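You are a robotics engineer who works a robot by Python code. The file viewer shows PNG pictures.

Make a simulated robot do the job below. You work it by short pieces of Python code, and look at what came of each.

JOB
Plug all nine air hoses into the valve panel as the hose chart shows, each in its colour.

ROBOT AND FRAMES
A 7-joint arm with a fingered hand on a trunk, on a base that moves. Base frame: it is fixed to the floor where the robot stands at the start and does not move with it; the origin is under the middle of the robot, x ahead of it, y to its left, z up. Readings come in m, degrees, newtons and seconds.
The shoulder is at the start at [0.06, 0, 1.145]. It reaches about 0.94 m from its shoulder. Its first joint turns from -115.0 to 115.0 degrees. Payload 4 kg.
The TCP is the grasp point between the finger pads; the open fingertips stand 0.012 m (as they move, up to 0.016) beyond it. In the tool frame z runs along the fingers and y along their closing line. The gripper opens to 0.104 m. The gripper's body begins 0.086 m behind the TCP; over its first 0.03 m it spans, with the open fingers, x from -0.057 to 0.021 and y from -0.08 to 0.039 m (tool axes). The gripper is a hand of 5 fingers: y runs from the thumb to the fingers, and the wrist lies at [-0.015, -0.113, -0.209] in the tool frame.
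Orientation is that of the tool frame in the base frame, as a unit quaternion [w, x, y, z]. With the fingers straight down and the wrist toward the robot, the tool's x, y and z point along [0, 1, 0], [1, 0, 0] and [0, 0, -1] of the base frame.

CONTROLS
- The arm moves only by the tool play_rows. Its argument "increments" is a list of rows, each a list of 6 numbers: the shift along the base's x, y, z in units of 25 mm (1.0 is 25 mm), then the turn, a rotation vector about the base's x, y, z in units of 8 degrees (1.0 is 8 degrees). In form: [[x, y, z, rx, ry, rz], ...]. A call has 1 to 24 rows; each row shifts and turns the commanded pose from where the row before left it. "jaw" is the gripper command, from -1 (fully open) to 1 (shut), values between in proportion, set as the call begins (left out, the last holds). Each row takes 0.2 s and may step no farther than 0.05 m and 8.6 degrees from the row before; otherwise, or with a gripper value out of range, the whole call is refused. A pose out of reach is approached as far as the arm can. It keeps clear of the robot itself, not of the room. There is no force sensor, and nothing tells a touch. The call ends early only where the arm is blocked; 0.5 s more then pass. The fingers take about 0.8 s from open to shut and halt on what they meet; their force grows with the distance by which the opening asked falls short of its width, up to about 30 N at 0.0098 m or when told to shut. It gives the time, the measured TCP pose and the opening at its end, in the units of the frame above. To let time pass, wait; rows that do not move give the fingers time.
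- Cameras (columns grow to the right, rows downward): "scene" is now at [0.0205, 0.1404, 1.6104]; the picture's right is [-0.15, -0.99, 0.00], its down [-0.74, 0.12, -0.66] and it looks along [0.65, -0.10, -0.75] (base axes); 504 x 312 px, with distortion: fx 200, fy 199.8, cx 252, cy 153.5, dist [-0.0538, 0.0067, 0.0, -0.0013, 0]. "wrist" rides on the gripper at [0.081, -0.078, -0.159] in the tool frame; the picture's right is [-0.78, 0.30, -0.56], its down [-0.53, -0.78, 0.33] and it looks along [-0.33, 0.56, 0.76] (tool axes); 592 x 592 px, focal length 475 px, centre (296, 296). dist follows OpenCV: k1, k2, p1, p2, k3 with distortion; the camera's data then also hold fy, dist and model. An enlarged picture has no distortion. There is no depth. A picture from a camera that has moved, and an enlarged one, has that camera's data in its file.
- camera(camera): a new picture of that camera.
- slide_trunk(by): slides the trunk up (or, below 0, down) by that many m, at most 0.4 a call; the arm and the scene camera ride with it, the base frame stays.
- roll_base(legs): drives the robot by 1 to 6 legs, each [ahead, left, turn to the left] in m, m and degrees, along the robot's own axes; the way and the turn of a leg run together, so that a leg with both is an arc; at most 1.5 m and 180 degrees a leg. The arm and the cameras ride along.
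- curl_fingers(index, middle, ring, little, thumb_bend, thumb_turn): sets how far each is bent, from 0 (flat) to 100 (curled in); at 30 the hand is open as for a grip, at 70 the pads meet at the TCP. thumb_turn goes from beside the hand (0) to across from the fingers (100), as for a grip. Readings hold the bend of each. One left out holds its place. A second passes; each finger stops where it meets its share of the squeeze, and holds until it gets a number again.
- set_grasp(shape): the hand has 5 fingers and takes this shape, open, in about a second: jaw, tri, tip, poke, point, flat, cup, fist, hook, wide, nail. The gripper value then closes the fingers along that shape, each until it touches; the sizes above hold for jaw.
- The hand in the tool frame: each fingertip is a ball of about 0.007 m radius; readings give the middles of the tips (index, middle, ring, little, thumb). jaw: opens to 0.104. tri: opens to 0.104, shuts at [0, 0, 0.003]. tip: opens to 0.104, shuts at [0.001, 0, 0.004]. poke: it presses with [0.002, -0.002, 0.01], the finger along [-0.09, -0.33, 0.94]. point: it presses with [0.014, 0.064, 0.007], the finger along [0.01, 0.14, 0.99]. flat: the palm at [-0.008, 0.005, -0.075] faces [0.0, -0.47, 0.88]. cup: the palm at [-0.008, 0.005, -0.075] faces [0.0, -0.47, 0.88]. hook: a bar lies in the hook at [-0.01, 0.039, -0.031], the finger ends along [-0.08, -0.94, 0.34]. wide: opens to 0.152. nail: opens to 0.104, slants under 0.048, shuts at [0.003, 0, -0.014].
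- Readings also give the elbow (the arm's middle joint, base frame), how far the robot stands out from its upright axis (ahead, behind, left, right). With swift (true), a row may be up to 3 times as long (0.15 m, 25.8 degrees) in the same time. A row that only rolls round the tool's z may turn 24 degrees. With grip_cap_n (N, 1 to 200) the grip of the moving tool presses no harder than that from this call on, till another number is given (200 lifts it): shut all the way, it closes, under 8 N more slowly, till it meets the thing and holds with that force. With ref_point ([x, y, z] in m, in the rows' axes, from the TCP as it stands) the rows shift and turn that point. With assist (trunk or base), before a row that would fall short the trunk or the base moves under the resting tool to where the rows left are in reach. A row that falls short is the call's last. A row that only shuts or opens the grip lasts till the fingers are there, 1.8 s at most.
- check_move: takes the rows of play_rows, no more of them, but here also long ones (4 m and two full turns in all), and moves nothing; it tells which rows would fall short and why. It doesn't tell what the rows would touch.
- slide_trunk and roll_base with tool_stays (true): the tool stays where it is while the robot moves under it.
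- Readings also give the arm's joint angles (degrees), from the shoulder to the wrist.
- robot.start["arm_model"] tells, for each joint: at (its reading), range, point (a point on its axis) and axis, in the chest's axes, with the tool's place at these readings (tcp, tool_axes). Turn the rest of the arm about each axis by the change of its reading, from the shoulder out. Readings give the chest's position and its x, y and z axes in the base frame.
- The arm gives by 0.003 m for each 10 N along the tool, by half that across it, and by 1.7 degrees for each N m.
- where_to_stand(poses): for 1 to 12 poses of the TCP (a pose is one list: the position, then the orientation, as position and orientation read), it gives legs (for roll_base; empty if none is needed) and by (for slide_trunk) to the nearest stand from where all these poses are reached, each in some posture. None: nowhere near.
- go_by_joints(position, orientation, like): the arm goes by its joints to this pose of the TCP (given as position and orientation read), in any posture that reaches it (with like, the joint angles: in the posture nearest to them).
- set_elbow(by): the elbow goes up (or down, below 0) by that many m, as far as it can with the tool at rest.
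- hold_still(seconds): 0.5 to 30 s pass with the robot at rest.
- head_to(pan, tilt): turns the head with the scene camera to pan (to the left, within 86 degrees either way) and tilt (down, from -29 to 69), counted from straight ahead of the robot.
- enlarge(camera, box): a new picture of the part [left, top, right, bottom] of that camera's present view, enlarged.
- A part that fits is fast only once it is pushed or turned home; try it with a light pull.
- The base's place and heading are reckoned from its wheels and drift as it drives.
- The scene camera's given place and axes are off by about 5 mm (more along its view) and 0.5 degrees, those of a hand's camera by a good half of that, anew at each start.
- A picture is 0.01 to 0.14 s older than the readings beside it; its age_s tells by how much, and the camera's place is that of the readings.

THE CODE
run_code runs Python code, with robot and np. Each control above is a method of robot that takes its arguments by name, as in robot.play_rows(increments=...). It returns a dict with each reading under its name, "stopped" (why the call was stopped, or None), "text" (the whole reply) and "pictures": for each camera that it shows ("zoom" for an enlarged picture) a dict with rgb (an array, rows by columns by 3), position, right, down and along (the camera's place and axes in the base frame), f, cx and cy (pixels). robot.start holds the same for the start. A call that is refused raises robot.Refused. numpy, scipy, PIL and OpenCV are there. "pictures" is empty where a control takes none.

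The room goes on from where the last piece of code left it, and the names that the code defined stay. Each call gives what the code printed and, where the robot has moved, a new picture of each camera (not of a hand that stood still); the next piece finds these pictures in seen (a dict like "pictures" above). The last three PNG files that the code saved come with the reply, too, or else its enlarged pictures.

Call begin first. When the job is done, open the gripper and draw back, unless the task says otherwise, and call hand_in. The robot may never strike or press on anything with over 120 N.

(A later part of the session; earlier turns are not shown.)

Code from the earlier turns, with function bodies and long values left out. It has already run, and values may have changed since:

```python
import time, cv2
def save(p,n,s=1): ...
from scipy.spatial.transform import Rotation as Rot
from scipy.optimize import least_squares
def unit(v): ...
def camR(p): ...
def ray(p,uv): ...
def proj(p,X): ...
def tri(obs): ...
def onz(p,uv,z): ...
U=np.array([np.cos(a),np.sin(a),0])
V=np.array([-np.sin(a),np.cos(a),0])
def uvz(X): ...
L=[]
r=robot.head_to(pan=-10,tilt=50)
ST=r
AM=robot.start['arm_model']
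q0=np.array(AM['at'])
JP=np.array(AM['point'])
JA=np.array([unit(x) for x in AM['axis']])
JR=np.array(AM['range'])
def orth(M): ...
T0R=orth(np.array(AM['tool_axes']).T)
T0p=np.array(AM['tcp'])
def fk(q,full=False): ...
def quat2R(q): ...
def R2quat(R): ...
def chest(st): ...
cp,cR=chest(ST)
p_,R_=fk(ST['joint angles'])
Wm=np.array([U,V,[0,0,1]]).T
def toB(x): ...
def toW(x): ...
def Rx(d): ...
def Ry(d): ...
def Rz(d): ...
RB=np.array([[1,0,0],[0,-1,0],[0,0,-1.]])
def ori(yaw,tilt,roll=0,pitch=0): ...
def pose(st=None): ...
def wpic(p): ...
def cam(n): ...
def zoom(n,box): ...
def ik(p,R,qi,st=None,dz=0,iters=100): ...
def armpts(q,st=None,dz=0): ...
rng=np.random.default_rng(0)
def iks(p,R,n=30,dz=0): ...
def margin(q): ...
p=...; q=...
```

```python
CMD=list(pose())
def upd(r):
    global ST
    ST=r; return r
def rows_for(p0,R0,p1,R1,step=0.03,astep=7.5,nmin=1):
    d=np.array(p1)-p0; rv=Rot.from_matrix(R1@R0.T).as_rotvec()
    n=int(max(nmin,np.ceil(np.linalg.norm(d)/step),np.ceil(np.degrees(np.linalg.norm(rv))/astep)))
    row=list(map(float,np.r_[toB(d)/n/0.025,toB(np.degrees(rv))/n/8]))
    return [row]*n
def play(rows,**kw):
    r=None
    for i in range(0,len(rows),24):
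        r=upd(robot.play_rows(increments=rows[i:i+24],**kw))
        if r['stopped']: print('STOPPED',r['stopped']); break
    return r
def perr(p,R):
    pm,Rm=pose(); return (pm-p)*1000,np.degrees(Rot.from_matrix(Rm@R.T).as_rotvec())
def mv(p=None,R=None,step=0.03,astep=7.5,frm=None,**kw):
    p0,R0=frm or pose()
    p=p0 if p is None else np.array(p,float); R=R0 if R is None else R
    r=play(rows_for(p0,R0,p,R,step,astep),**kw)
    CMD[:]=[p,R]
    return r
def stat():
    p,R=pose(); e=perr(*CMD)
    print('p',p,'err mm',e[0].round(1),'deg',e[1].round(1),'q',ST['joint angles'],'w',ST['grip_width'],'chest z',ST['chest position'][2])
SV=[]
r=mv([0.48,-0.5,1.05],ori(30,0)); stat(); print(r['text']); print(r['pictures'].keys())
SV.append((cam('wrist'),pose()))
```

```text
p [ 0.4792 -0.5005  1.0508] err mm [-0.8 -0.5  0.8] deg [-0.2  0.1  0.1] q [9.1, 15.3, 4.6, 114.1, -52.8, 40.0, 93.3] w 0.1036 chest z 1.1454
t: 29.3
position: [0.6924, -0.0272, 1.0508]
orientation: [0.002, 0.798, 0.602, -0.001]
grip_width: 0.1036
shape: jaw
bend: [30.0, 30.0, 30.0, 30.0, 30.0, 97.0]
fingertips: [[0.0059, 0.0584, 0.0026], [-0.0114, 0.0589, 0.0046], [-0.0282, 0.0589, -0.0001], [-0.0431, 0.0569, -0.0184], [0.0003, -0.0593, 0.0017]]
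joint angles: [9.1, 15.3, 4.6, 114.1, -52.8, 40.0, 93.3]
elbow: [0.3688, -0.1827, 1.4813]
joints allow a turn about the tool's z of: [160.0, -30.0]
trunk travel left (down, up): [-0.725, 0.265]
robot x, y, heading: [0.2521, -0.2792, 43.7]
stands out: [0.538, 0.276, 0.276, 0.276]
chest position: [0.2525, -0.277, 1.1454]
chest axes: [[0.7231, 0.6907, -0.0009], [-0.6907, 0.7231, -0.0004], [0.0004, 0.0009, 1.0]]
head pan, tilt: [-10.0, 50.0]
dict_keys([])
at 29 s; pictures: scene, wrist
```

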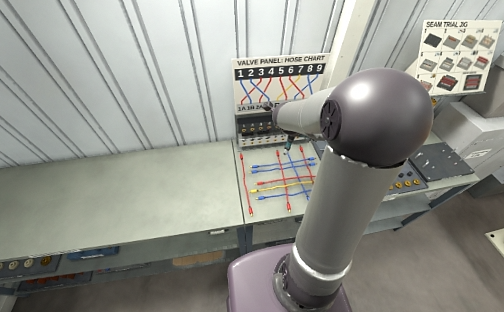

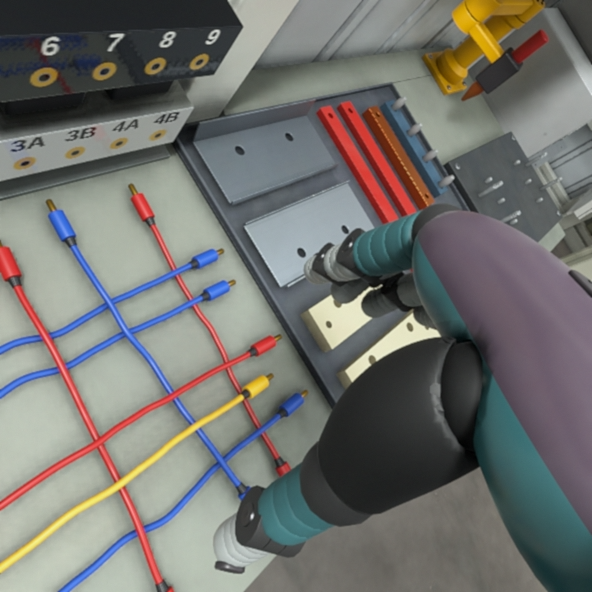

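```python
Z6=[[0,0,0,0,0,0]]
def jawv(w): return float(np.clip(1-2*w/0.104,-1,1))
def grip(w,n=4,**kw): return upd(robot.play_rows(increments=Z6*n,jaw=jawv(w),**kw))
def grid(ims,cols,name,s=1):
    ims=[i['rgb'] if isinstance(i,dict) else i for i in ims]
    h=max(i.shape[0] for i in ims); w=max(i.shape[1] for i in ims); rows=-(-len(ims)//cols)
    G=np.zeros((h*rows,w*cols,3),np.uint8)
    for k,i in enumerate(ims): G[(k//cols)*h:(k//cols)*h+i.shape[0],(k%cols)*w:(k%cols)*w+i.shape[1]]=i
    save(G,name,s)
ims=[]
for sh in('jaw','tri','tip','nail'):
    upd(robot.set_grasp(shape=sh))
    for w in (0.03,0.014):
        r=grip(w); print(sh,w,r['grip_width'],r['bend'],r['fingertips'])
    ims.append(zoom('wrist',[200,200,560,560]))
print(ims[0]['rgb'].shape)
grid(ims,2,'a.png')
```

```text
jaw 0.03 0.0301 [59.0, 59.0, 58.0, 58.0, 58.0, 100.0] [[0.0051, 0.0217, 0.0046], [-0.0116, 0.0222, 0.0041], [-0.0269, 0.0231, -0.0006], [-0.043, 0.0251, -0.0123], [0.0003, -0.0224, 0.0025]]
jaw 0.014 0.0148 [65.0, 65.0, 64.0, 64.0, 65.0, 100.0] [[0.0059, 0.0137, 0.0033], [-0.0109, 0.0136, 0.004], [-0.0262, 0.0151, -0.0005], [-0.0429, 0.0168, -0.0118], [0.0003, -0.015, 0.0031]]
tri 0.03 0.0288 [59.0, 58.0, 95.0, 96.0, 59.0, 100.0] [[0.0083, 0.0227, 0.0028], [-0.0094, 0.0222, 0.0042], [-0.0244, -0.0067, -0.056], [-0.0364, -0.0088, -0.0622], [0.0001, -0.0236, 0.0028]]
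tri 0.014 0.0127 [64.0, 65.0, 95.0, 96.0, 65.0, 100.0] [[0.0079, 0.0137, 0.0038], [-0.0094, 0.0135, 0.0038], [-0.0244, -0.0067, -0.056], [-0.0374, -0.0079, -0.0621], [-0.0003, -0.0152, 0.0025]]
tip 0.03 0.0283 [58.0, 93.0, 95.0, 96.0, 59.0, 100.0] [[0.0013, 0.0204, 0.0045], [-0.0086, -0.0032, -0.047], [-0.0253, -0.0069, -0.0553], [-0.0355, -0.0077, -0.0633], [0.0003, -0.0224, 0.0029]]
tip 0.014 0.0142 [65.0, 93.0, 95.0, 96.0, 65.0, 100.0] [[0.0011, 0.0128, 0.0044], [-0.0086, -0.0032, -0.047], [-0.0253, -0.0069, -0.0553], [-0.0355, -0.0077, -0.0633], [0.0, -0.0157, 0.0035]]
nail 0.03 0.03 [70.0, 93.0, 95.0, 96.0, 50.0, 100.0] [[0.0012, 0.0221, -0.0142], [-0.0086, -0.0032, -0.047], [-0.0252, -0.0066, -0.0556], [-0.0357, -0.0078, -0.0608], [0.0025, -0.0227, -0.0145]]
nail 0.014 0.0136 [73.0, 93.0, 95.0, 96.0, 50.0, 100.0] [[0.0033, 0.0147, -0.0134], [-0.0086, -0.0032, -0.047], [-0.0248, -0.0073, -0.0549], [-0.0357, -0.0078, -0.0608], [0.0024, -0.0141, -0.0155]]
(592, 592, 3)
at 49 s; pictures: scene, wrist, a.png
```

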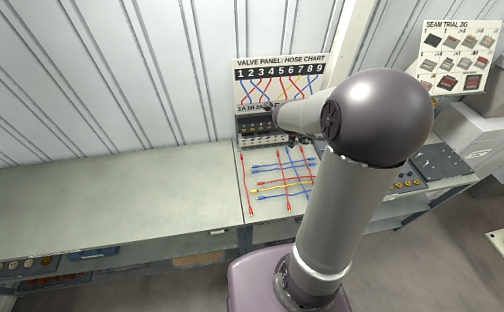

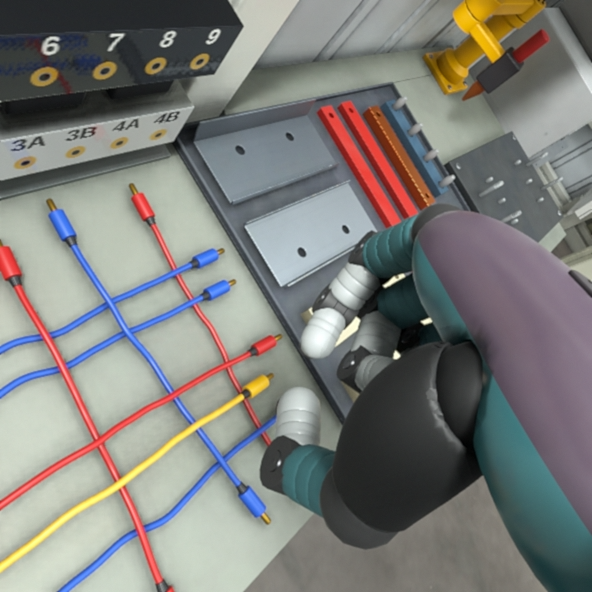

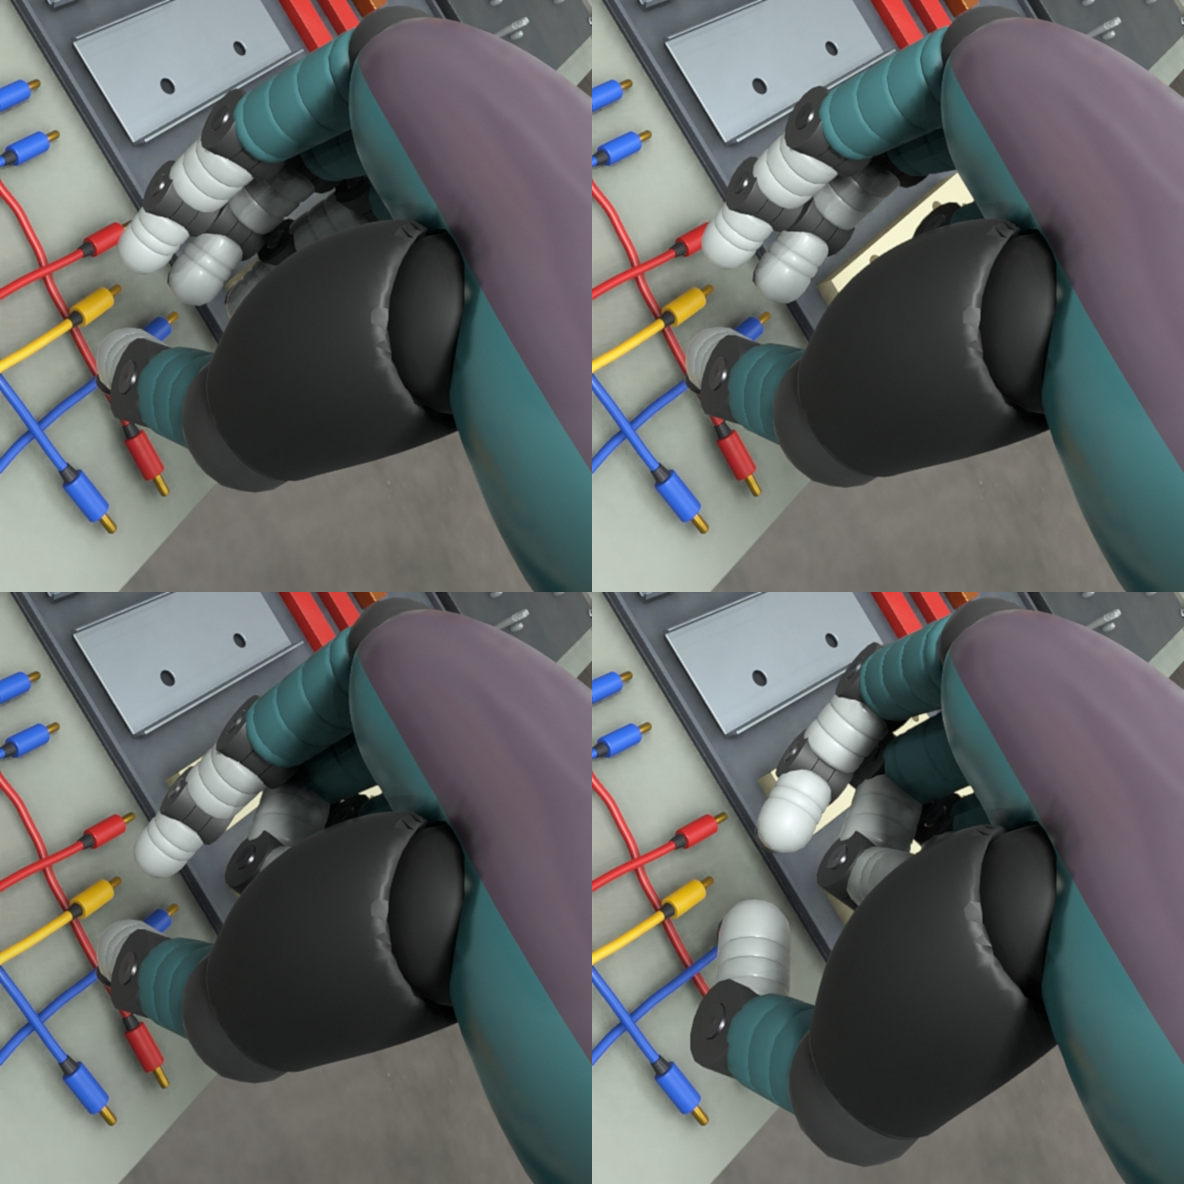

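```python
def best_ik(p,R,n=40,dz=0,branch=None):
    S=[q for q in iks(p,R,n,dz) if q[1]>-10 and (branch is None or np.sign(q[5])==branch)]
    S=[q for q in S if armpts(q,dz=dz)[3][2]>1.1+dz]
    S.sort(key=lambda q:-margin(q)); return S
for p,R,nm in [([0.72,-0.35,0.8],ori(0,35),'insL'),([0.72,-0.7,0.8],ori(0,35),'insR')]+[([0.5,-0.5,0.77],ori(y,35),y) for y in (-180,-135,-90,-45,0,45,90,135)]:
    for b in(1,-1):
        S=best_ik(p,R,branch=b)
        print(nm,b,[(q.round(0).astype(int).tolist(),armpts(q)[3].round(2).tolist()) for q in S[:2]])
```

```text
insL 1 [([-47, 97, -68, 66, 39, 32, 116], [0.29, -0.12, 1.1]), ([-42, 89, -53, 66, 8, 28, 134], [0.31, -0.14, 1.15])]
insL -1 [([-9, 75, 10, 66, 95, -51, -3], [0.38, -0.32, 1.23]), ([-13, 75, 3, 66, 102, -48, -3], [0.38, -0.3, 1.24])]
insR 1 [([2, 85, -39, 60, -6, 6, 113], [0.4, -0.39, 1.18]), ([-4, 91, -55, 60, 64, 10, 58], [0.4, -0.35, 1.14])]
insR -1 [([11, 79, -20, 60, 106, -13, -17], [0.39, -0.44, 1.21]), ([13, 79, -15, 60, 99, -16, -15], [0.38, -0.46, 1.21])]
-180 1 [([30, 92, 25, 36, -2, 96, -98], [0.35, -0.55, 1.13]), ([31, 93, 28, 36, -4, 96, -97], [0.35, -0.56, 1.13])]
-180 -1 [([18, 91, -13, 36, -144, -100, 70], [0.38, -0.48, 1.14]), ([14, 92, -25, 36, -133, -102, 67], [0.39, -0.46, 1.13])]
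-135 1 [([8, 92, -6, 34, 3, 104, -134], [0.39, -0.43, 1.14]), ([11, 92, 3, 34, -4, 104, -132], [0.39, -0.44, 1.14])]
-135 -1 [([17, 93, 25, 34, 154, -106, 55], [0.38, -0.48, 1.13]), ([19, 94, 31, 34, 149, -106, 57], [0.38, -0.49, 1.12])]
-90 1 [([12, 83, 24, 61, -50, 91, -143], [0.39, -0.45, 1.19]), ([2, 80, 5, 61, -32, 84, -150], [0.39, -0.39, 1.2])]
-90 -1 [([14, 84, 28, 61, 126, -93, 39], [0.39, -0.46, 1.18]), ([15, 85, 31, 61, 123, -94, 40], [0.38, -0.47, 1.18])]
-45 1 [([-48, 93, -57, 91, 31, 41, 146], [0.28, -0.12, 1.12]), ([15, 75, 28, 91, -87, 77, -146], [0.37, -0.47, 1.23])]
-45 -1 [([-1, 70, 7, 91, 111, -61, 30], [0.38, -0.37, 1.26]), ([2, 71, 11, 91, 108, -64, 31], [0.38, -0.39, 1.26])]
0 1 [([-2, 67, -4, 114, -129, 46, -127], [0.37, -0.36, 1.28]), ([7, 67, 6, 114, -130, 53, -134], [0.37, -0.42, 1.28])]
0 -1 [([-34, 78, -35, 114, 38, -23, 93], [0.33, -0.19, 1.22]), ([-30, 75, -31, 114, 43, -26, 85], [0.34, -0.21, 1.23])]
45 1 [([1, 72, -24, 115, 161, 59, -104], [0.38, -0.39, 1.25]), ([29, 67, 2, 115, 162, 50, -134], [0.33, -0.53, 1.28])]
45 -1 [([63, 79, 36, 115, -7, -42, -2], [0.2, -0.68, 1.21]), ([57, 75, 30, 115, -10, -43, 9], [0.23, -0.66, 1.24])]
90 1 [([30, 70, -8, 95, 97, 53, -109], [0.33, -0.54, 1.27]), ([25, 71, -15, 95, 101, 59, -108], [0.35, -0.51, 1.26])]
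90 -1 [([53, 72, 20, 95, -106, -31, 74], [0.25, -0.64, 1.25]), ([38, 69, 1, 95, -90, -46, 71], [0.31, -0.58, 1.27])]
135 1 [([55, 88, 43, 65, -4, 61, -71], [0.25, -0.66, 1.16]), ([51, 84, 34, 65, 8, 62, -77], [0.27, -0.65, 1.18])]
135 -1 [([13, 85, -35, 65, -100, -88, 75], [0.39, -0.46, 1.18]), ([13, 85, -36, 65, -99, -89, 75], [0.39, -0.45, 1.18])]
at 49 s; pictures: none, as the robot has not moved
```

```python
upd(robot.set_grasp(shape='tip')); grip(0.035)
def gj(p,R,like):
    r=upd(robot.go_by_joints(position=list(map(float,toB(p))),orientation=R2quat(Wm@R),like=list(map(float,like))))
    CMD[:]=[np.array(p,float),R]
    if r['stopped']: print('STOPPED',r['stopped'])
    return r
p=[0.52,-0.48,1.0]; R=ori(0,35)
S=best_ik(p,R,branch=-1); print([q.round(0) for q in S[:4]])
q,e=ik(p,R,[-9,45,5,120,70,-45,30]); print(q,e)
gj(p,R,q); stat()
SV.append((cam('wrist'),pose()))
```

```text
[array([ 48.,  43.,  60., 122.,  73., -69.,  -2.]), array([  2.,  26.,   4., 122.,  87., -39.,   5.]), array([  2.,  26.,   4., 122.,  87., -39.,   5.]), array([-35.,  32., -39., 122.,  98., -21.,   3.])]
[ -1.6     26.0575   0.1774 121.9535  87.2281 -37.913    4.9733] 1.5394436481261526e-07
p [ 0.5194 -0.4802  0.9993] err mm [-0.6 -0.2 -0.7] deg [0.2 0.1 0. ] q [-2.6, 25.9, -1.1, 122.0, 87.8, -37.1, 4.5] w 0.0335 chest z 1.1458
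at 56 s; pictures: scene, wrist
```

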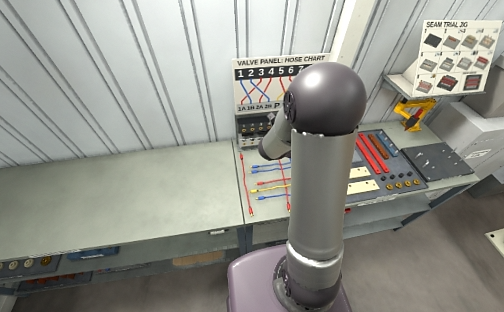

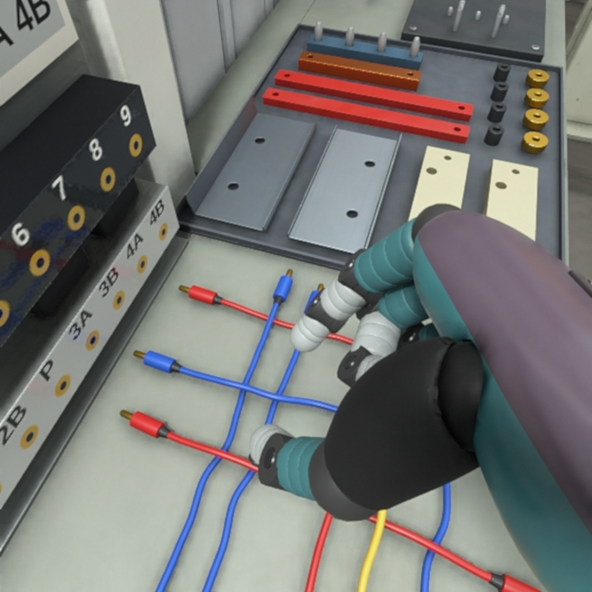

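```python
def look(p,R):
    mv(p,R); upd(robot.hold_still(seconds=0.5)); c=cam('wrist'); SV.append((c,pose())); stat(); return c
ims=[]
ims.append(look([0.58,-0.33,0.93],ori(0,40)))
ims.append(look([0.56,-0.25,0.90],ori(25,45)))
ims.append(look([0.55,-0.40,0.88],ori(35,45)))
ims.append(look([0.60,-0.52,0.90],ori(10,45)))
grid(ims,2,'a.png')
```

```text
p [ 0.5809 -0.33    0.932 ] err mm [0.9 0.  2. ] deg [-0.1  0.1 -0.2] q [-17.7, 45.8, 6.2, 106.0, 92.9, -52.8, 18.0] w 0.0335 chest z 1.1464
p [ 0.5582 -0.2491  0.8985] err mm [-1.8  0.9 -1.5] deg [-0.2 -0.   0. ] q [-22.5, 49.3, 5.2, 115.7, 58.1, -49.6, 40.5] w 0.0335 chest z 1.1464
p [ 0.5508 -0.4009  0.8809] err mm [ 0.8 -0.9  0.9] deg [ 0.4 -0.1 -0. ] q [4.0, 50.9, -0.4, 123.2, 7.3, -49.7, 58.9] w 0.0335 chest z 1.1464
p [ 0.6007 -0.5199  0.8996] err mm [ 0.7  0.1 -0.4] deg [-0.2  0.2  0.1] q [2.0, 50.7, -8.1, 111.1, 35.0, -36.7, 52.3] w 0.0335 chest z 1.1449
at 65 s; pictures: scene, wrist, a.png
```

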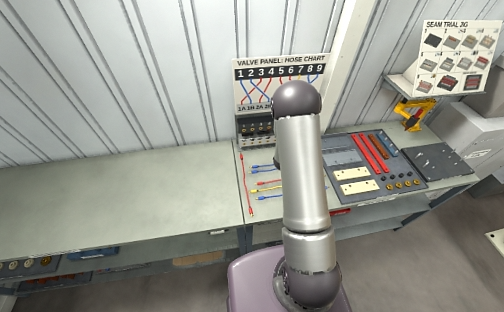

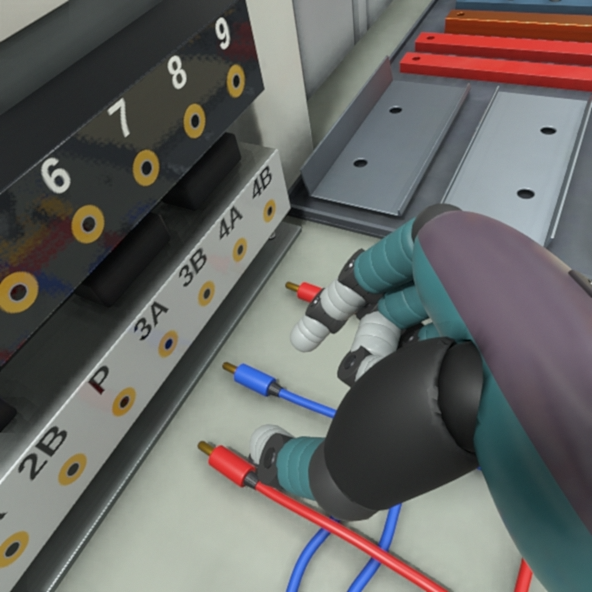

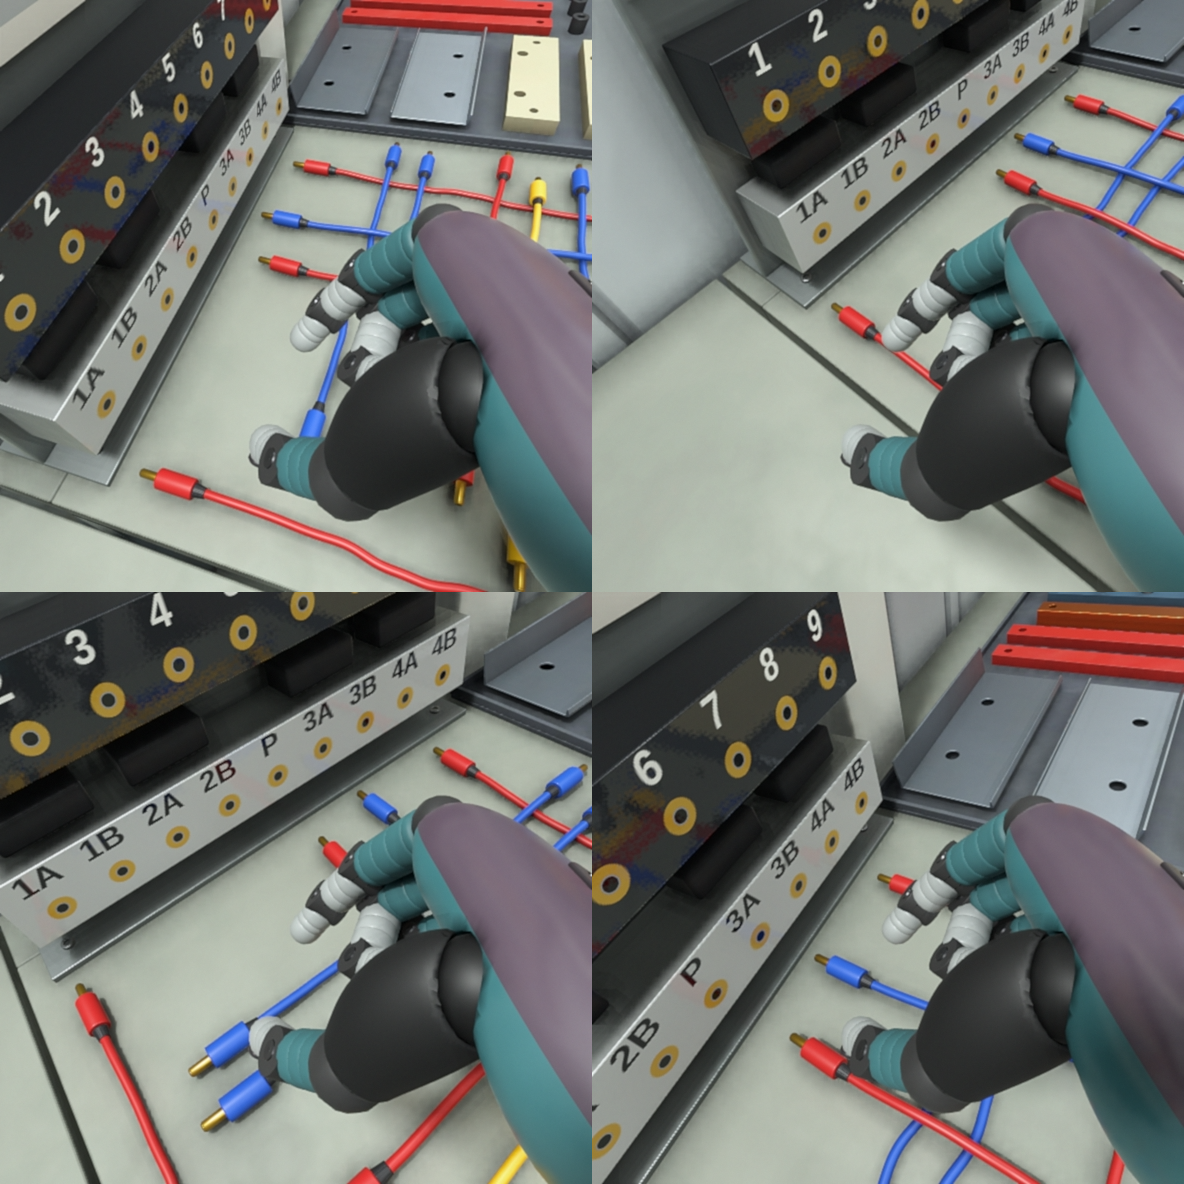

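```python
A,B_,C_,D_=ims
lo1,e=tri([(A,(107,404)),(B_,(823-592,233)),(C_,(62,908-592))]);print(lo1,e)
lo9,e=tri([(A,(279,107)),(C_,(443,675-592)),(D_,(270,210))]);print(lo9,e)
up1,e=tri([(A,(20,312)),(B_,(776-592,106))]);print(up1,e)
up9,e=tri([(SV[1][0],(137,145)),(D_,(236,81))]);print(up9,e)
SOCK={}
for i in range(9):
    SOCK[('L',i)]=lo1+(lo9-lo1)*i/8; SOCK[('U',i)]=up1+(up9-up1)*i/8
def brass_mask(rgb):
    h=cv2.cvtColor(rgb,cv2.COLOR_RGB2HSV).astype(int)
    return ((h[...,0]>=14)&(h[...,0]<=30)&(h[...,1]>85)&(h[...,2]>95)).astype(np.uint8)
def rings(p,tol=10):
    m=brass_mask(p['rgb']); cs,_=cv2.findContours(m,cv2.RETR_EXTERNAL,cv2.CHAIN_APPROX_NONE); out={}
    H,W_=m.shape; cand=[]
    for c in cs:
        if len(c)<18: continue
        x,y,w,h=cv2.boundingRect(c)
        if x<=0 or y<=0 or x+w>=W_ or y+h>=H: continue
        hull=cv2.convexHull(c); ar=cv2.contourArea(hull)
        el=cv2.fitEllipse(c); ea=np.pi*el[1][0]*el[1][1]/4
        if ea<30 or abs(cv2.contourArea(c)/ea-1)>0.12: continue
        cand.append(el)
    for k,X in SOCK.items():
        uv=proj(p,X)
        d=[np.hypot(*(np.array(el[0])-uv)) for el in cand]
        if d and min(d)<tol*p['f']/475: out[k]=cand[int(np.argmin(d))]
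    return out
OBS=[]
for i,(c,ps) in enumerate(SV):
    o=rings(c); OBS.append(o); print(i,{k:(np.array(v[0])-proj(c,SOCK[k])).round(1).tolist() for k,v in o.items()})
    print('cam in tool',ps[1].T@(c['position']-ps[0]),Rot.from_matrix(ps[1].T@camR(c)).as_rotvec())
```

```text
[ 0.7076 -0.3302  0.8377] [0.0003 0.     0.0003]
[ 0.7046 -0.6656  0.8384] [0.0016 0.0008 0.0017]
[ 0.7085 -0.33    0.9379] [0.0001 0.0001]
[ 0.704  -0.6626  0.9403] [0.0005 0.0005]
0 {('U', 5): [1.0, -4.6], ('L', 6): [-0.7, -4.4], ('U', 6): [0.9, -4.4], ('U', 7): [0.5, -4.5], ('L', 8): [-0.7, -4.3], ('U', 8): [0.4, -4.7]}
cam in tool [ 0.0809 -0.0781 -0.1607] [-0.6714  0.6723  2.5051]
1 {('L', 3): [-3.7, 0.1], ('L', 4): [-3.5, 0.2], ('L', 5): [-2.9, 0.2], ('U', 5): [-1.4, -1.2], ('L', 6): [-2.7, -0.1], ('U', 6): [-1.2, -1.3], ('L', 7): [-2.6, 0.2], ('U', 7): [-1.2, -0.7], ('L', 8): [-2.3, -0.0], ('U', 8): [-1.2, -0.3]}
cam in tool [ 0.0828 -0.0791 -0.1607] [-0.6752  0.6712  2.5068]
2 {('L', 0): [-0.9, 0.3], ('U', 0): [0.1, -0.2], ('L', 1): [-0.5, 0.1], ('U', 1): [1.0, -0.7], ('L', 2): [-0.3, 0.2], ('U', 2): [1.3, -0.5], ('L', 3): [0.1, -0.4], ('U', 3): [1.5, -0.3], ('L', 4): [0.0, 0.3], ('U', 4): [1.6, -0.0], ('U', 5): [1.5, 0.4], ('L', 6): [0.2, 0.2], ('U', 6): [1.4, 0.7], ('U', 7): [1.3, 1.1], ('L', 8): [0.4, 0.8]}
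cam in tool [ 0.0803 -0.0784 -0.1611] [-0.6755  0.6725  2.5092]
3 {('L', 0): [-1.3, -0.4], ('U', 0): [-0.6, -0.5], ('L', 1): [-1.0, -0.5], ('U', 1): [0.1, -0.5], ('L', 2): [-0.9, -0.5], ('U', 2): [0.4, -0.3], ('L', 3): [-0.9, -0.1], ('L', 5): [-0.8, -0.3], ('L', 6): [-0.9, 0.2], ('L', 7): [-0.7, -0.2], ('L', 8): [-0.7, 0.1]}
cam in tool [ 0.0833 -0.0779 -0.1606] [-0.676   0.6701  2.5063]
4 {('L', 0): [-0.2, -1.1], ('L', 1): [0.0, -1.3], ('U', 1): [1.9, -1.4], ('L', 2): [0.0, -1.2], ('U', 2): [2.5, -1.2], ('L', 3): [0.2, -1.3], ('U', 3): [2.9, -1.1], ('L', 4): [0.2, -1.2], ('U', 4): [3.0, -0.8], ('L', 5): [0.2, -1.3], ('L', 6): [0.3, -1.3], ('L', 7): [0.0, -1.0], ('L', 8): [-0.1, -0.9]}
cam in tool [ 0.0812 -0.0787 -0.1605] [-0.6747  0.6688  2.5036]
5 {('L', 3): [-5.2, -1.0], ('L', 4): [-4.6, -0.9], ('L', 5): [-4.1, -0.8], ('U', 5): [-1.5, -2.4], ('L', 6): [-3.5, -1.0], ('U', 6): [-1.2, -1.7], ('L', 7): [-3.4, -0.8], ('U', 7): [-1.4, -1.0], ('L', 8): [-3.2, -0.7], ('U', 8): [-1.4, -0.3]}
cam in tool [ 0.0818 -0.0782 -0.1597] [-0.675   0.6711  2.5072]
at 65 s; pictures: none, as the robot has not moved
```

```python
def panel_pts(x):
    o=x[:3]; Rp=Rot.from_rotvec(x[3:6]).as_matrix(); pitch,dz,du,dv=x[6:10]
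    S={}
    for i in range(9):
        S[('L',i)]=o+Rp@[0,-(i-4)*pitch,0]; S[('U',i)]=o+Rp@[du,-(i-4)*pitch+dv,dz]
    return S,Rp
def adj(c,h):
    R=camR(c); q=dict(c); q['position']=c['position']+R@h[:3]
    R2=R@Rot.from_rotvec(h[3:6]).as_matrix(); q['right'],q['down'],q['along']=R2.T; return q
CT=np.mean([ps[1].T@(c['position']-ps[0]) for c,ps in SV],0); CR=orth(np.mean([ps[1].T@camR(c) for c,ps in SV],0))
def fromtool(c,ps):
    q=dict(c); q['position']=ps[0]+ps[1]@CT; q['right'],q['down'],q['along']=(ps[1]@CR).T; return q
def ba(mode):
    def f(x):
        S,_=panel_pts(x); res=[]
        for (c,ps),o in zip(SV,OBS):
            cc=adj(c if mode==0 else fromtool(c,ps),x[10:16])
            for k,el in o.items(): res+=list((proj(cc,S[k])-el[0])*475/c['f'])
        return np.r_[res,x[10:13]/0.003*1.0,x[13:16]/0.006*1.0]
    x0=np.r_[(lo1+lo9)/2,0,0,0,0.042,0.1,0,0,np.zeros(6)]
    s=least_squares(f,x0); print(mode,'rms',np.sqrt(np.mean(s.fun[:-6]**2)),s.x); return s.x
xa=ba(0); xb=ba(1); print(CT)
```

```text
0 rms 0.6468968999908248 [ 0.709  -0.496   0.8383 -0.0042  0.1243 -0.0019  0.0418  0.0989 -0.0125 -0.0001 -0.0009  0.0021  0.0016  0.0052 -0.0041 -0.005 ]
1 rms 0.7333855318286737 [ 0.7104 -0.4986  0.8364 -0.0033 -0.0016 -0.005   0.042   0.1    -0.     -0.0003  0.001   0.002   0.0038  0.0073 -0.0081 -0.0016]
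[ 0.0817 -0.0784 -0.1605]
at 65 s; pictures: none, as the robot has not moved
```

```python
def zat(n,X,half,c=None):
    c=c or cam(n); uv=proj(c,X); H,W_=c['rgb'].shape[:2]
    hw=half; hh=half*H/W_
    x=np.clip(uv[0],hw,W_-hw); y=np.clip(uv[1],hh,H-hh)
    return zoom(n,[x-hw,y-hh,x+hw,y+hh])
mv([0.50,-0.30,1.05],ori(0,35)); 
mv([0.40,-0.12,1.20],ori(0,35,roll=0)); grip(0.015); stat()
upd(robot.head_to(pan=15,tilt=45))
HV=[]
def hv():
    p,R=pose(); z=zat('scene',p+R@[0,-0.03,-0.07],70); HV.append((z,pose())); return z
hv()
mv([0.40,-0.05,1.20],ori(60,35)); stat(); hv()
mv([0.40,-0.05,1.20],ori(100,35)); stat(); hv()
mv([0.40,-0.05,1.25],ori(100,35,roll=50)); stat(); hv()
grid([h[0] for h in HV],2,'a.png',1.5)
```

```text
p [ 0.3994 -0.1205  1.198 ] err mm [-0.6 -0.5 -2. ] deg [-0.1 -0.   0.2] q [-47.8, 16.4, 14.4, 94.0, 132.3, -94.7, -9.2] w 0.0141 chest z 1.1451
p [ 0.4004 -0.0493  1.1999] err mm [ 0.4  0.7 -0.1] deg [ 0.3  0.2 -0.3] q [-39.6, 0.3, 15.5, 111.7, 126.8, -44.1, -50.9] w 0.0141 chest z 1.1451
p [ 0.3995 -0.0484  1.1991] err mm [-0.5  1.6 -0.9] deg [-0.3 -0.3  0.2] q [43.0, 41.7, 106.7, 113.7, 108.1, -41.5, -87.6] w 0.0141 chest z 1.1447
p [ 0.4007 -0.0499  1.2493] err mm [ 0.7  0.1 -0.7] deg [-0.   0.  -0.1] q [19.4, 55.0, 99.1, 74.5, 144.4, -87.9, -100.1] w 0.0141 chest z 1.1453
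at 81 s; pictures: scene, wrist, a.png
```

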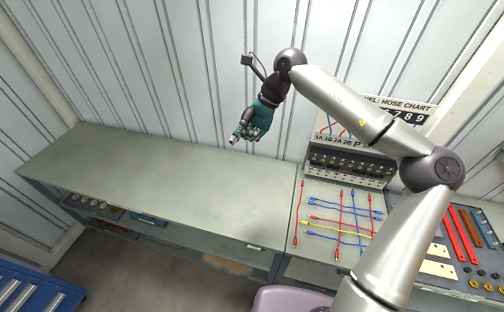

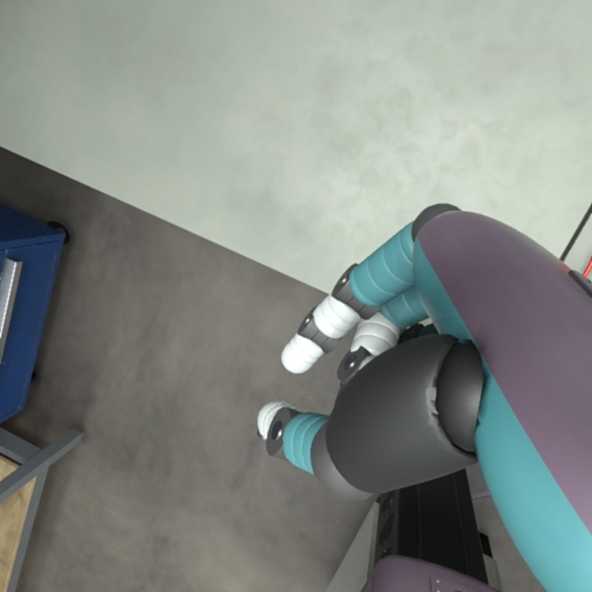

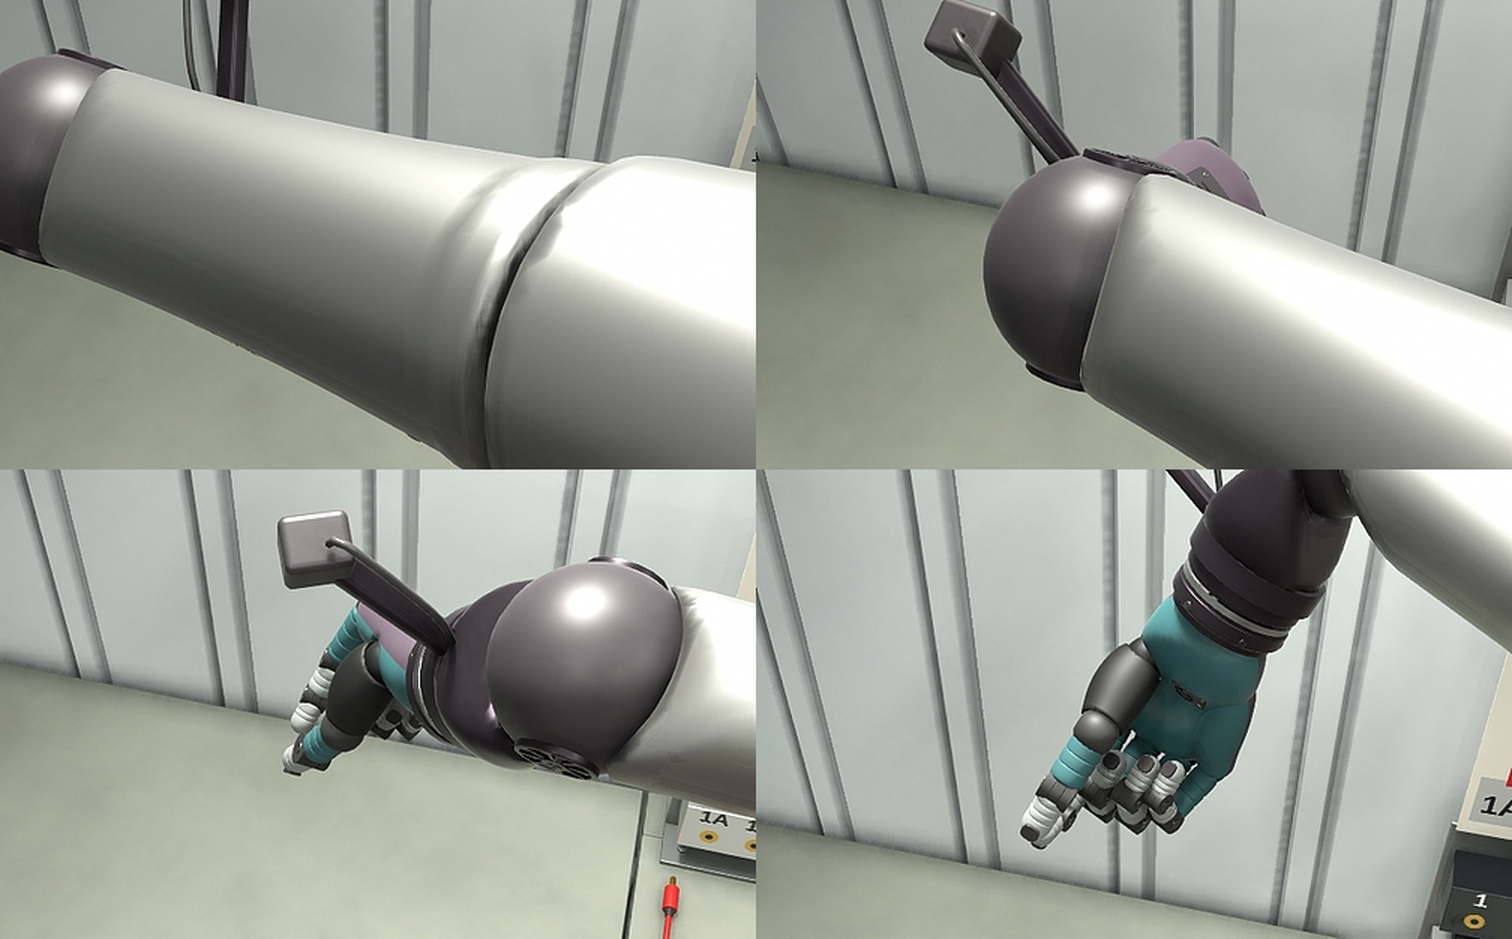

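```python
c=cam('scene'); p,R=pose()
d=unit(p+R@[-0.01,0,-0.02]-c['position']); y=R[:,1]
ax=np.cross(y,d); Rn=Rot.from_rotvec(unit(ax)*np.arcsin(np.linalg.norm(ax))).as_matrix()@R
print(np.degrees(np.arcsin(np.linalg.norm(ax))))
mv(p,Rn); stat()
p,R=pose()
z=zat('scene',p+R@[-0.01,0,-0.02],42)
def line(im,c,A,B,col,s=1,th=1):
    a,b=proj(c,[A,B]); a=(a+0.5)*s-0.5; b=(b+0.5)*s-0.5
    cv2.line(im,tuple((a*16).astype(int).tolist()),tuple((b*16).astype(int).tolist()),col,th,cv2.LINE_AA,4)
def up(c,s): return cv2.resize(c['rgb'],None,fx=s,fy=s,interpolation=cv2.INTER_CUBIC)
im=up(z,2.5)
ft=np.array(ST['fingertips']); mid=(ft[0]+ft[4])/2; print(ft)
for t,col in((25,(0,160,0)),(35,(0,0,255)),(45,(255,0,0))):
    a=np.array([np.cos(np.radians(t)),0,np.sin(np.radians(t))]); n=np.array([-a[2],0,a[0]])
    o=mid+n*0.0075+[0,0.015,0]
    line(im,z,p+R@(o+a*0.02),p+R@(o-a*0.1),col,2.5)
for f in ft: cv2.circle(im,tuple((proj(z,p+R@f)*2.5).astype(int).tolist()),4,(255,255,0),-1)
save(im,'a.png')
```

```text
11.211407924618374
p [ 0.4004 -0.0502  1.2498] err mm [-0.3 -0.3  0.5] deg [ 0.1  0.1 -0.1] q [24.2, 55.7, 102.8, 80.5, 141.6, -79.7, -106.1] w 0.0141 chest z 1.1455
[[ 0.      0.0143  0.0043]
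 [-0.0086 -0.0032 -0.047 ]
 [-0.0244 -0.0068 -0.0565]
 [-0.0373 -0.0074 -0.0617]
 [-0.0001 -0.0162  0.0032]]
at 82 s; pictures: scene, wrist, a.png
```

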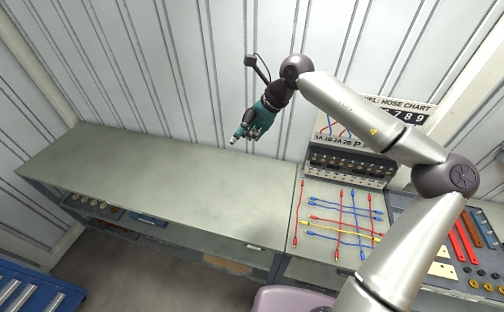

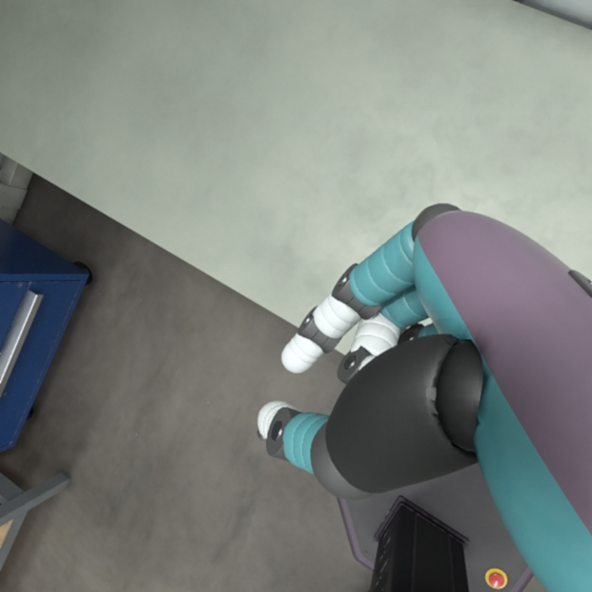

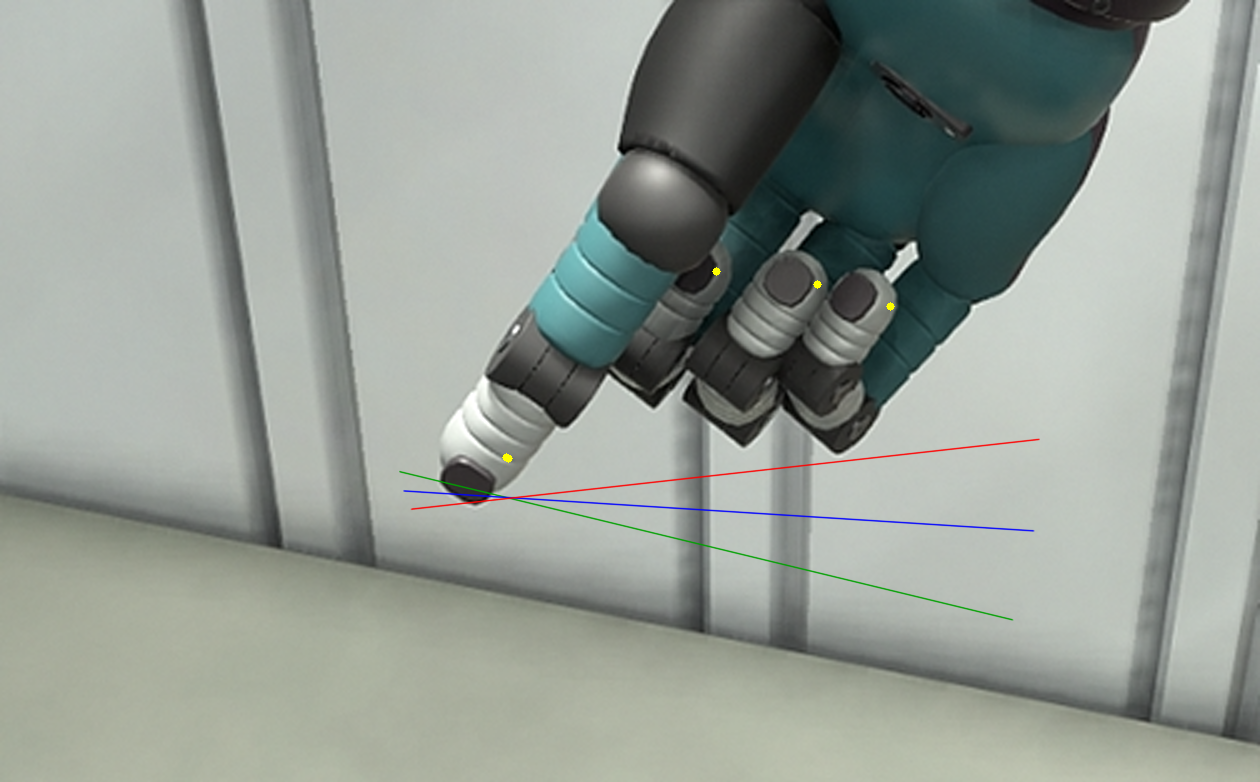

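```python
grip(0.035)
mv([0.42,-0.15,1.15],ori(60,35)); mv([0.48,-0.3,1.0],ori(20,35)); stat()
ims=[]
for p,R in [([0.52,-0.36,0.90],ori(50,35)),([0.55,-0.50,0.86],ori(55,35)),([0.60,-0.42,0.86],ori(20,35,roll=15)),([0.63,-0.36,0.85],ori(0,35)),([0.63,-0.50,0.85],ori(0,35)),([0.63,-0.58,0.95],ori(0,35)),([0.63,-0.40,0.95],ori(0,35)),([0.56,-0.42,0.96],ori(20,55)),([0.58,-0.50,0.96],ori(-15,35))]:
    ims.append(look(p,R))
grid(ims,3,'a.png',0.7)
```

```text
p [ 0.4812 -0.3002  0.9993] err mm [ 1.2 -0.2 -0.7] deg [-0.2 -0.2 -0.1] q [21.0, 35.1, 55.5, 128.8, 78.3, -66.3, 5.9] w 0.0351 chest z 1.1449
p [ 0.5196 -0.3608  0.9013] err mm [-0.4 -0.8  1.3] deg [-0.1  0.2 -0.2] q [39.9, 52.0, 41.3, 127.3, 20.7, -43.3, 4.3] w 0.0351 chest z 1.1452
p [ 0.5491 -0.5019  0.8583] err mm [-0.9 -1.9 -1.7] deg [ 0.3 -0.3 -0.1] q [61.1, 63.4, 40.4, 111.8, -7.1, -22.4, 2.8] w 0.0351 chest z 1.1436
p [ 0.601  -0.4173  0.8617] err mm [1.  2.7 1.7] deg [0.1 0.1 0.4] q [27.6, 55.2, 30.1, 107.0, 54.6, -32.7, 7.7] w 0.0351 chest z 1.1446
p [ 0.6296 -0.3599  0.8503] err mm [-0.4  0.1  0.3] deg [-0.2  0.5 -0.4] q [4.7, 64.4, 28.7, 92.1, 78.1, -64.4, 9.2] w 0.0351 chest z 1.1464
p [ 0.6294 -0.5     0.8489] err mm [-0.6 -0.  -1.1] deg [ 0.1 -0.5  0.1] q [18.7, 61.3, 22.7, 96.4, 66.3, -51.9, 9.8] w 0.0351 chest z 1.146
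p [ 0.6312 -0.5813  0.9508] err mm [ 1.2 -1.3  0.8] deg [ 0.  -0.   0.1] q [28.8, 47.5, 23.6, 97.9, 75.3, -42.9, -7.3] w 0.0351 chest z 1.1439
p [ 0.6296 -0.3986  0.9491] err mm [-0.4  1.4 -0.9] deg [-0.1  0.   0.1] q [10.3, 49.1, 29.6, 98.2, 85.5, -60.4, -0.8] w 0.0351 chest z 1.146
p [ 0.5614 -0.4205  0.9611] err mm [ 1.4 -0.5  1.1] deg [-0.  -0.1  0.2] q [24.0, 44.6, 26.4, 126.8, 27.9, -59.0, 42.8] w 0.0351 chest z 1.1465
p [ 0.5779 -0.4994  0.9594] err mm [-2.1  0.6 -0.6] deg [ 0.2 -0.1 -0.3] q [16.6, 44.1, 24.9, 103.6, 91.5, -60.2, 3.7] w 0.0351 chest z 1.1447
at 109 s; pictures: scene, wrist, a.png
```

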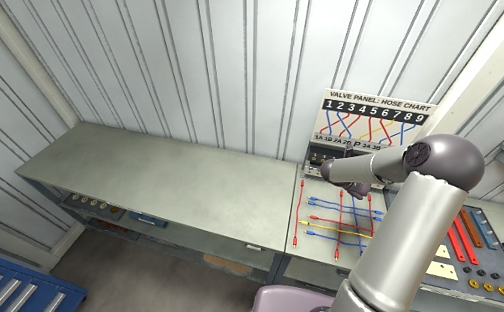

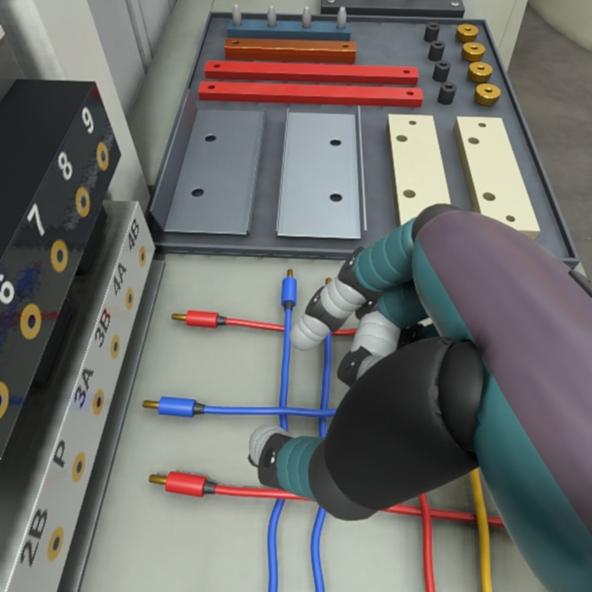

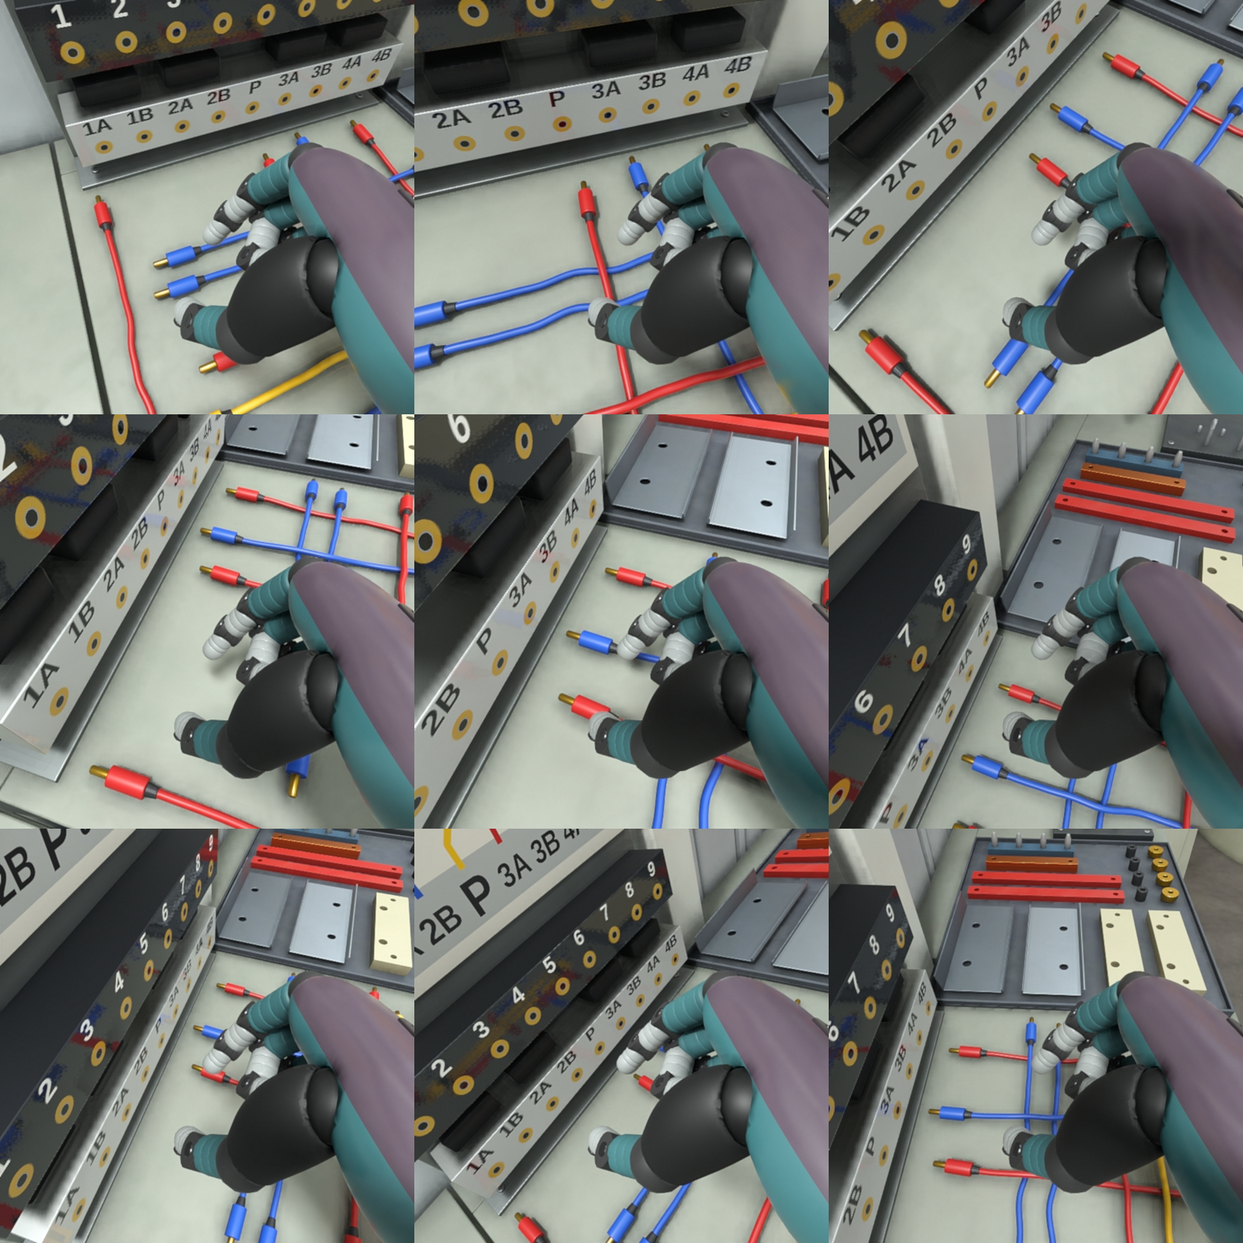

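```python
SOCK,_=panel_pts(xb)
OBS=[rings(c,12) for c,ps in SV]; print([len(o) for o in OBS])
def panel_pts(x):
    o=x[:3]; Rp=Rot.from_rotvec(x[3:6]).as_matrix()
    S={}
    for i in range(9):
        S[('L',i)]=o+Rp@[0,-(i-4)*0.042,0]; S[('U',i)]=o+Rp@[0,-(i-4)*0.042,0.1]
    return S,Rp
def dcam(c,d):
    q=dict(c); q['position']=c['position']+d[:3]; q['right'],q['down'],q['along']=(Rot.from_rotvec(d[3:6]).as_matrix()@camR(c)).T; return q
CT=np.mean([ps[1].T@(c['position']-ps[0]) for c,ps in SV],0); CR=orth(np.mean([ps[1].T@camR(c) for c,ps in SV],0))
def ba2(mode):
    n=len(SV)
    def f(x):
        S,_=panel_pts(x); res=[]
        for i,((c,ps),o) in enumerate(zip(SV,OBS)):
            cc=dcam(adj(c if mode==0 else fromtool(c,ps),x[6:12]),x[12+6*i:18+6*i])
            ks=list(o); res+=list(((proj(cc,[S[k] for k in ks])-[o[k][0] for k in ks])/0.25).ravel())
        d=x[12:].reshape(-1,6)
        return np.r_[res,x[6:9]/0.003,x[9:12]/0.006,(d[:,:3]/0.0006).ravel(),(d[:,3:]/0.002).ravel(),x[3:5]/0.001]
    s=least_squares(f,np.r_[0.71,-0.498,0.837,np.zeros(9+6*n)]); d=s.x[12:].reshape(-1,6)
    m=2*sum(len(o) for o in OBS)
    print(mode,'cost',s.cost,'px rms',0.25*np.sqrt(np.mean(s.fun[:m]**2)),s.x[:12],'dev mm',d[:,:3].std(0)*1000,'deg',np.degrees(d[:,3:].std(0)))
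    print('sd',np.sqrt(np.diag(np.linalg.inv(s.jac.T@s.jac)))[:12]*1000)
    return s.x
xa=ba2(0); xb=ba2(1); print(CT)
```

```text
[6, 10, 15, 11, 13, 10, 14, 7, 8, 6, 7, 4, 7, 17, 7]
0 cost 40.026211801152435 px rms 0.10574843049597998 [ 0.7094 -0.4977  0.8372  0.0005 -0.0001 -0.0032 -0.      0.0005  0.002   0.0012 -0.0049 -0.0023] dev mm [0.4808 0.4123 0.2335] deg [0.0415 0.0418 0.0641]
sd [0.4957 0.6226 0.9728 0.7934 0.8255 1.663  0.5094 0.7298 0.8521 0.9596 1.2759 1.5185]
1 cost 48.10430197846075 px rms 0.10797064360302637 [ 0.7098 -0.4979  0.8363  0.0007 -0.0001 -0.0036 -0.0002  0.0008  0.003   0.0013 -0.0049 -0.0017] dev mm [0.3869 0.5072 0.5045] deg [0.0536 0.0655 0.0671]
sd [0.495  0.6222 0.9676 0.7933 0.8255 1.6617 0.5088 0.7285 0.8469 0.9596 1.2759 1.517 ]
[ 0.0822 -0.0781 -0.1604]
at 109 s; pictures: none, as the robot has not moved
```

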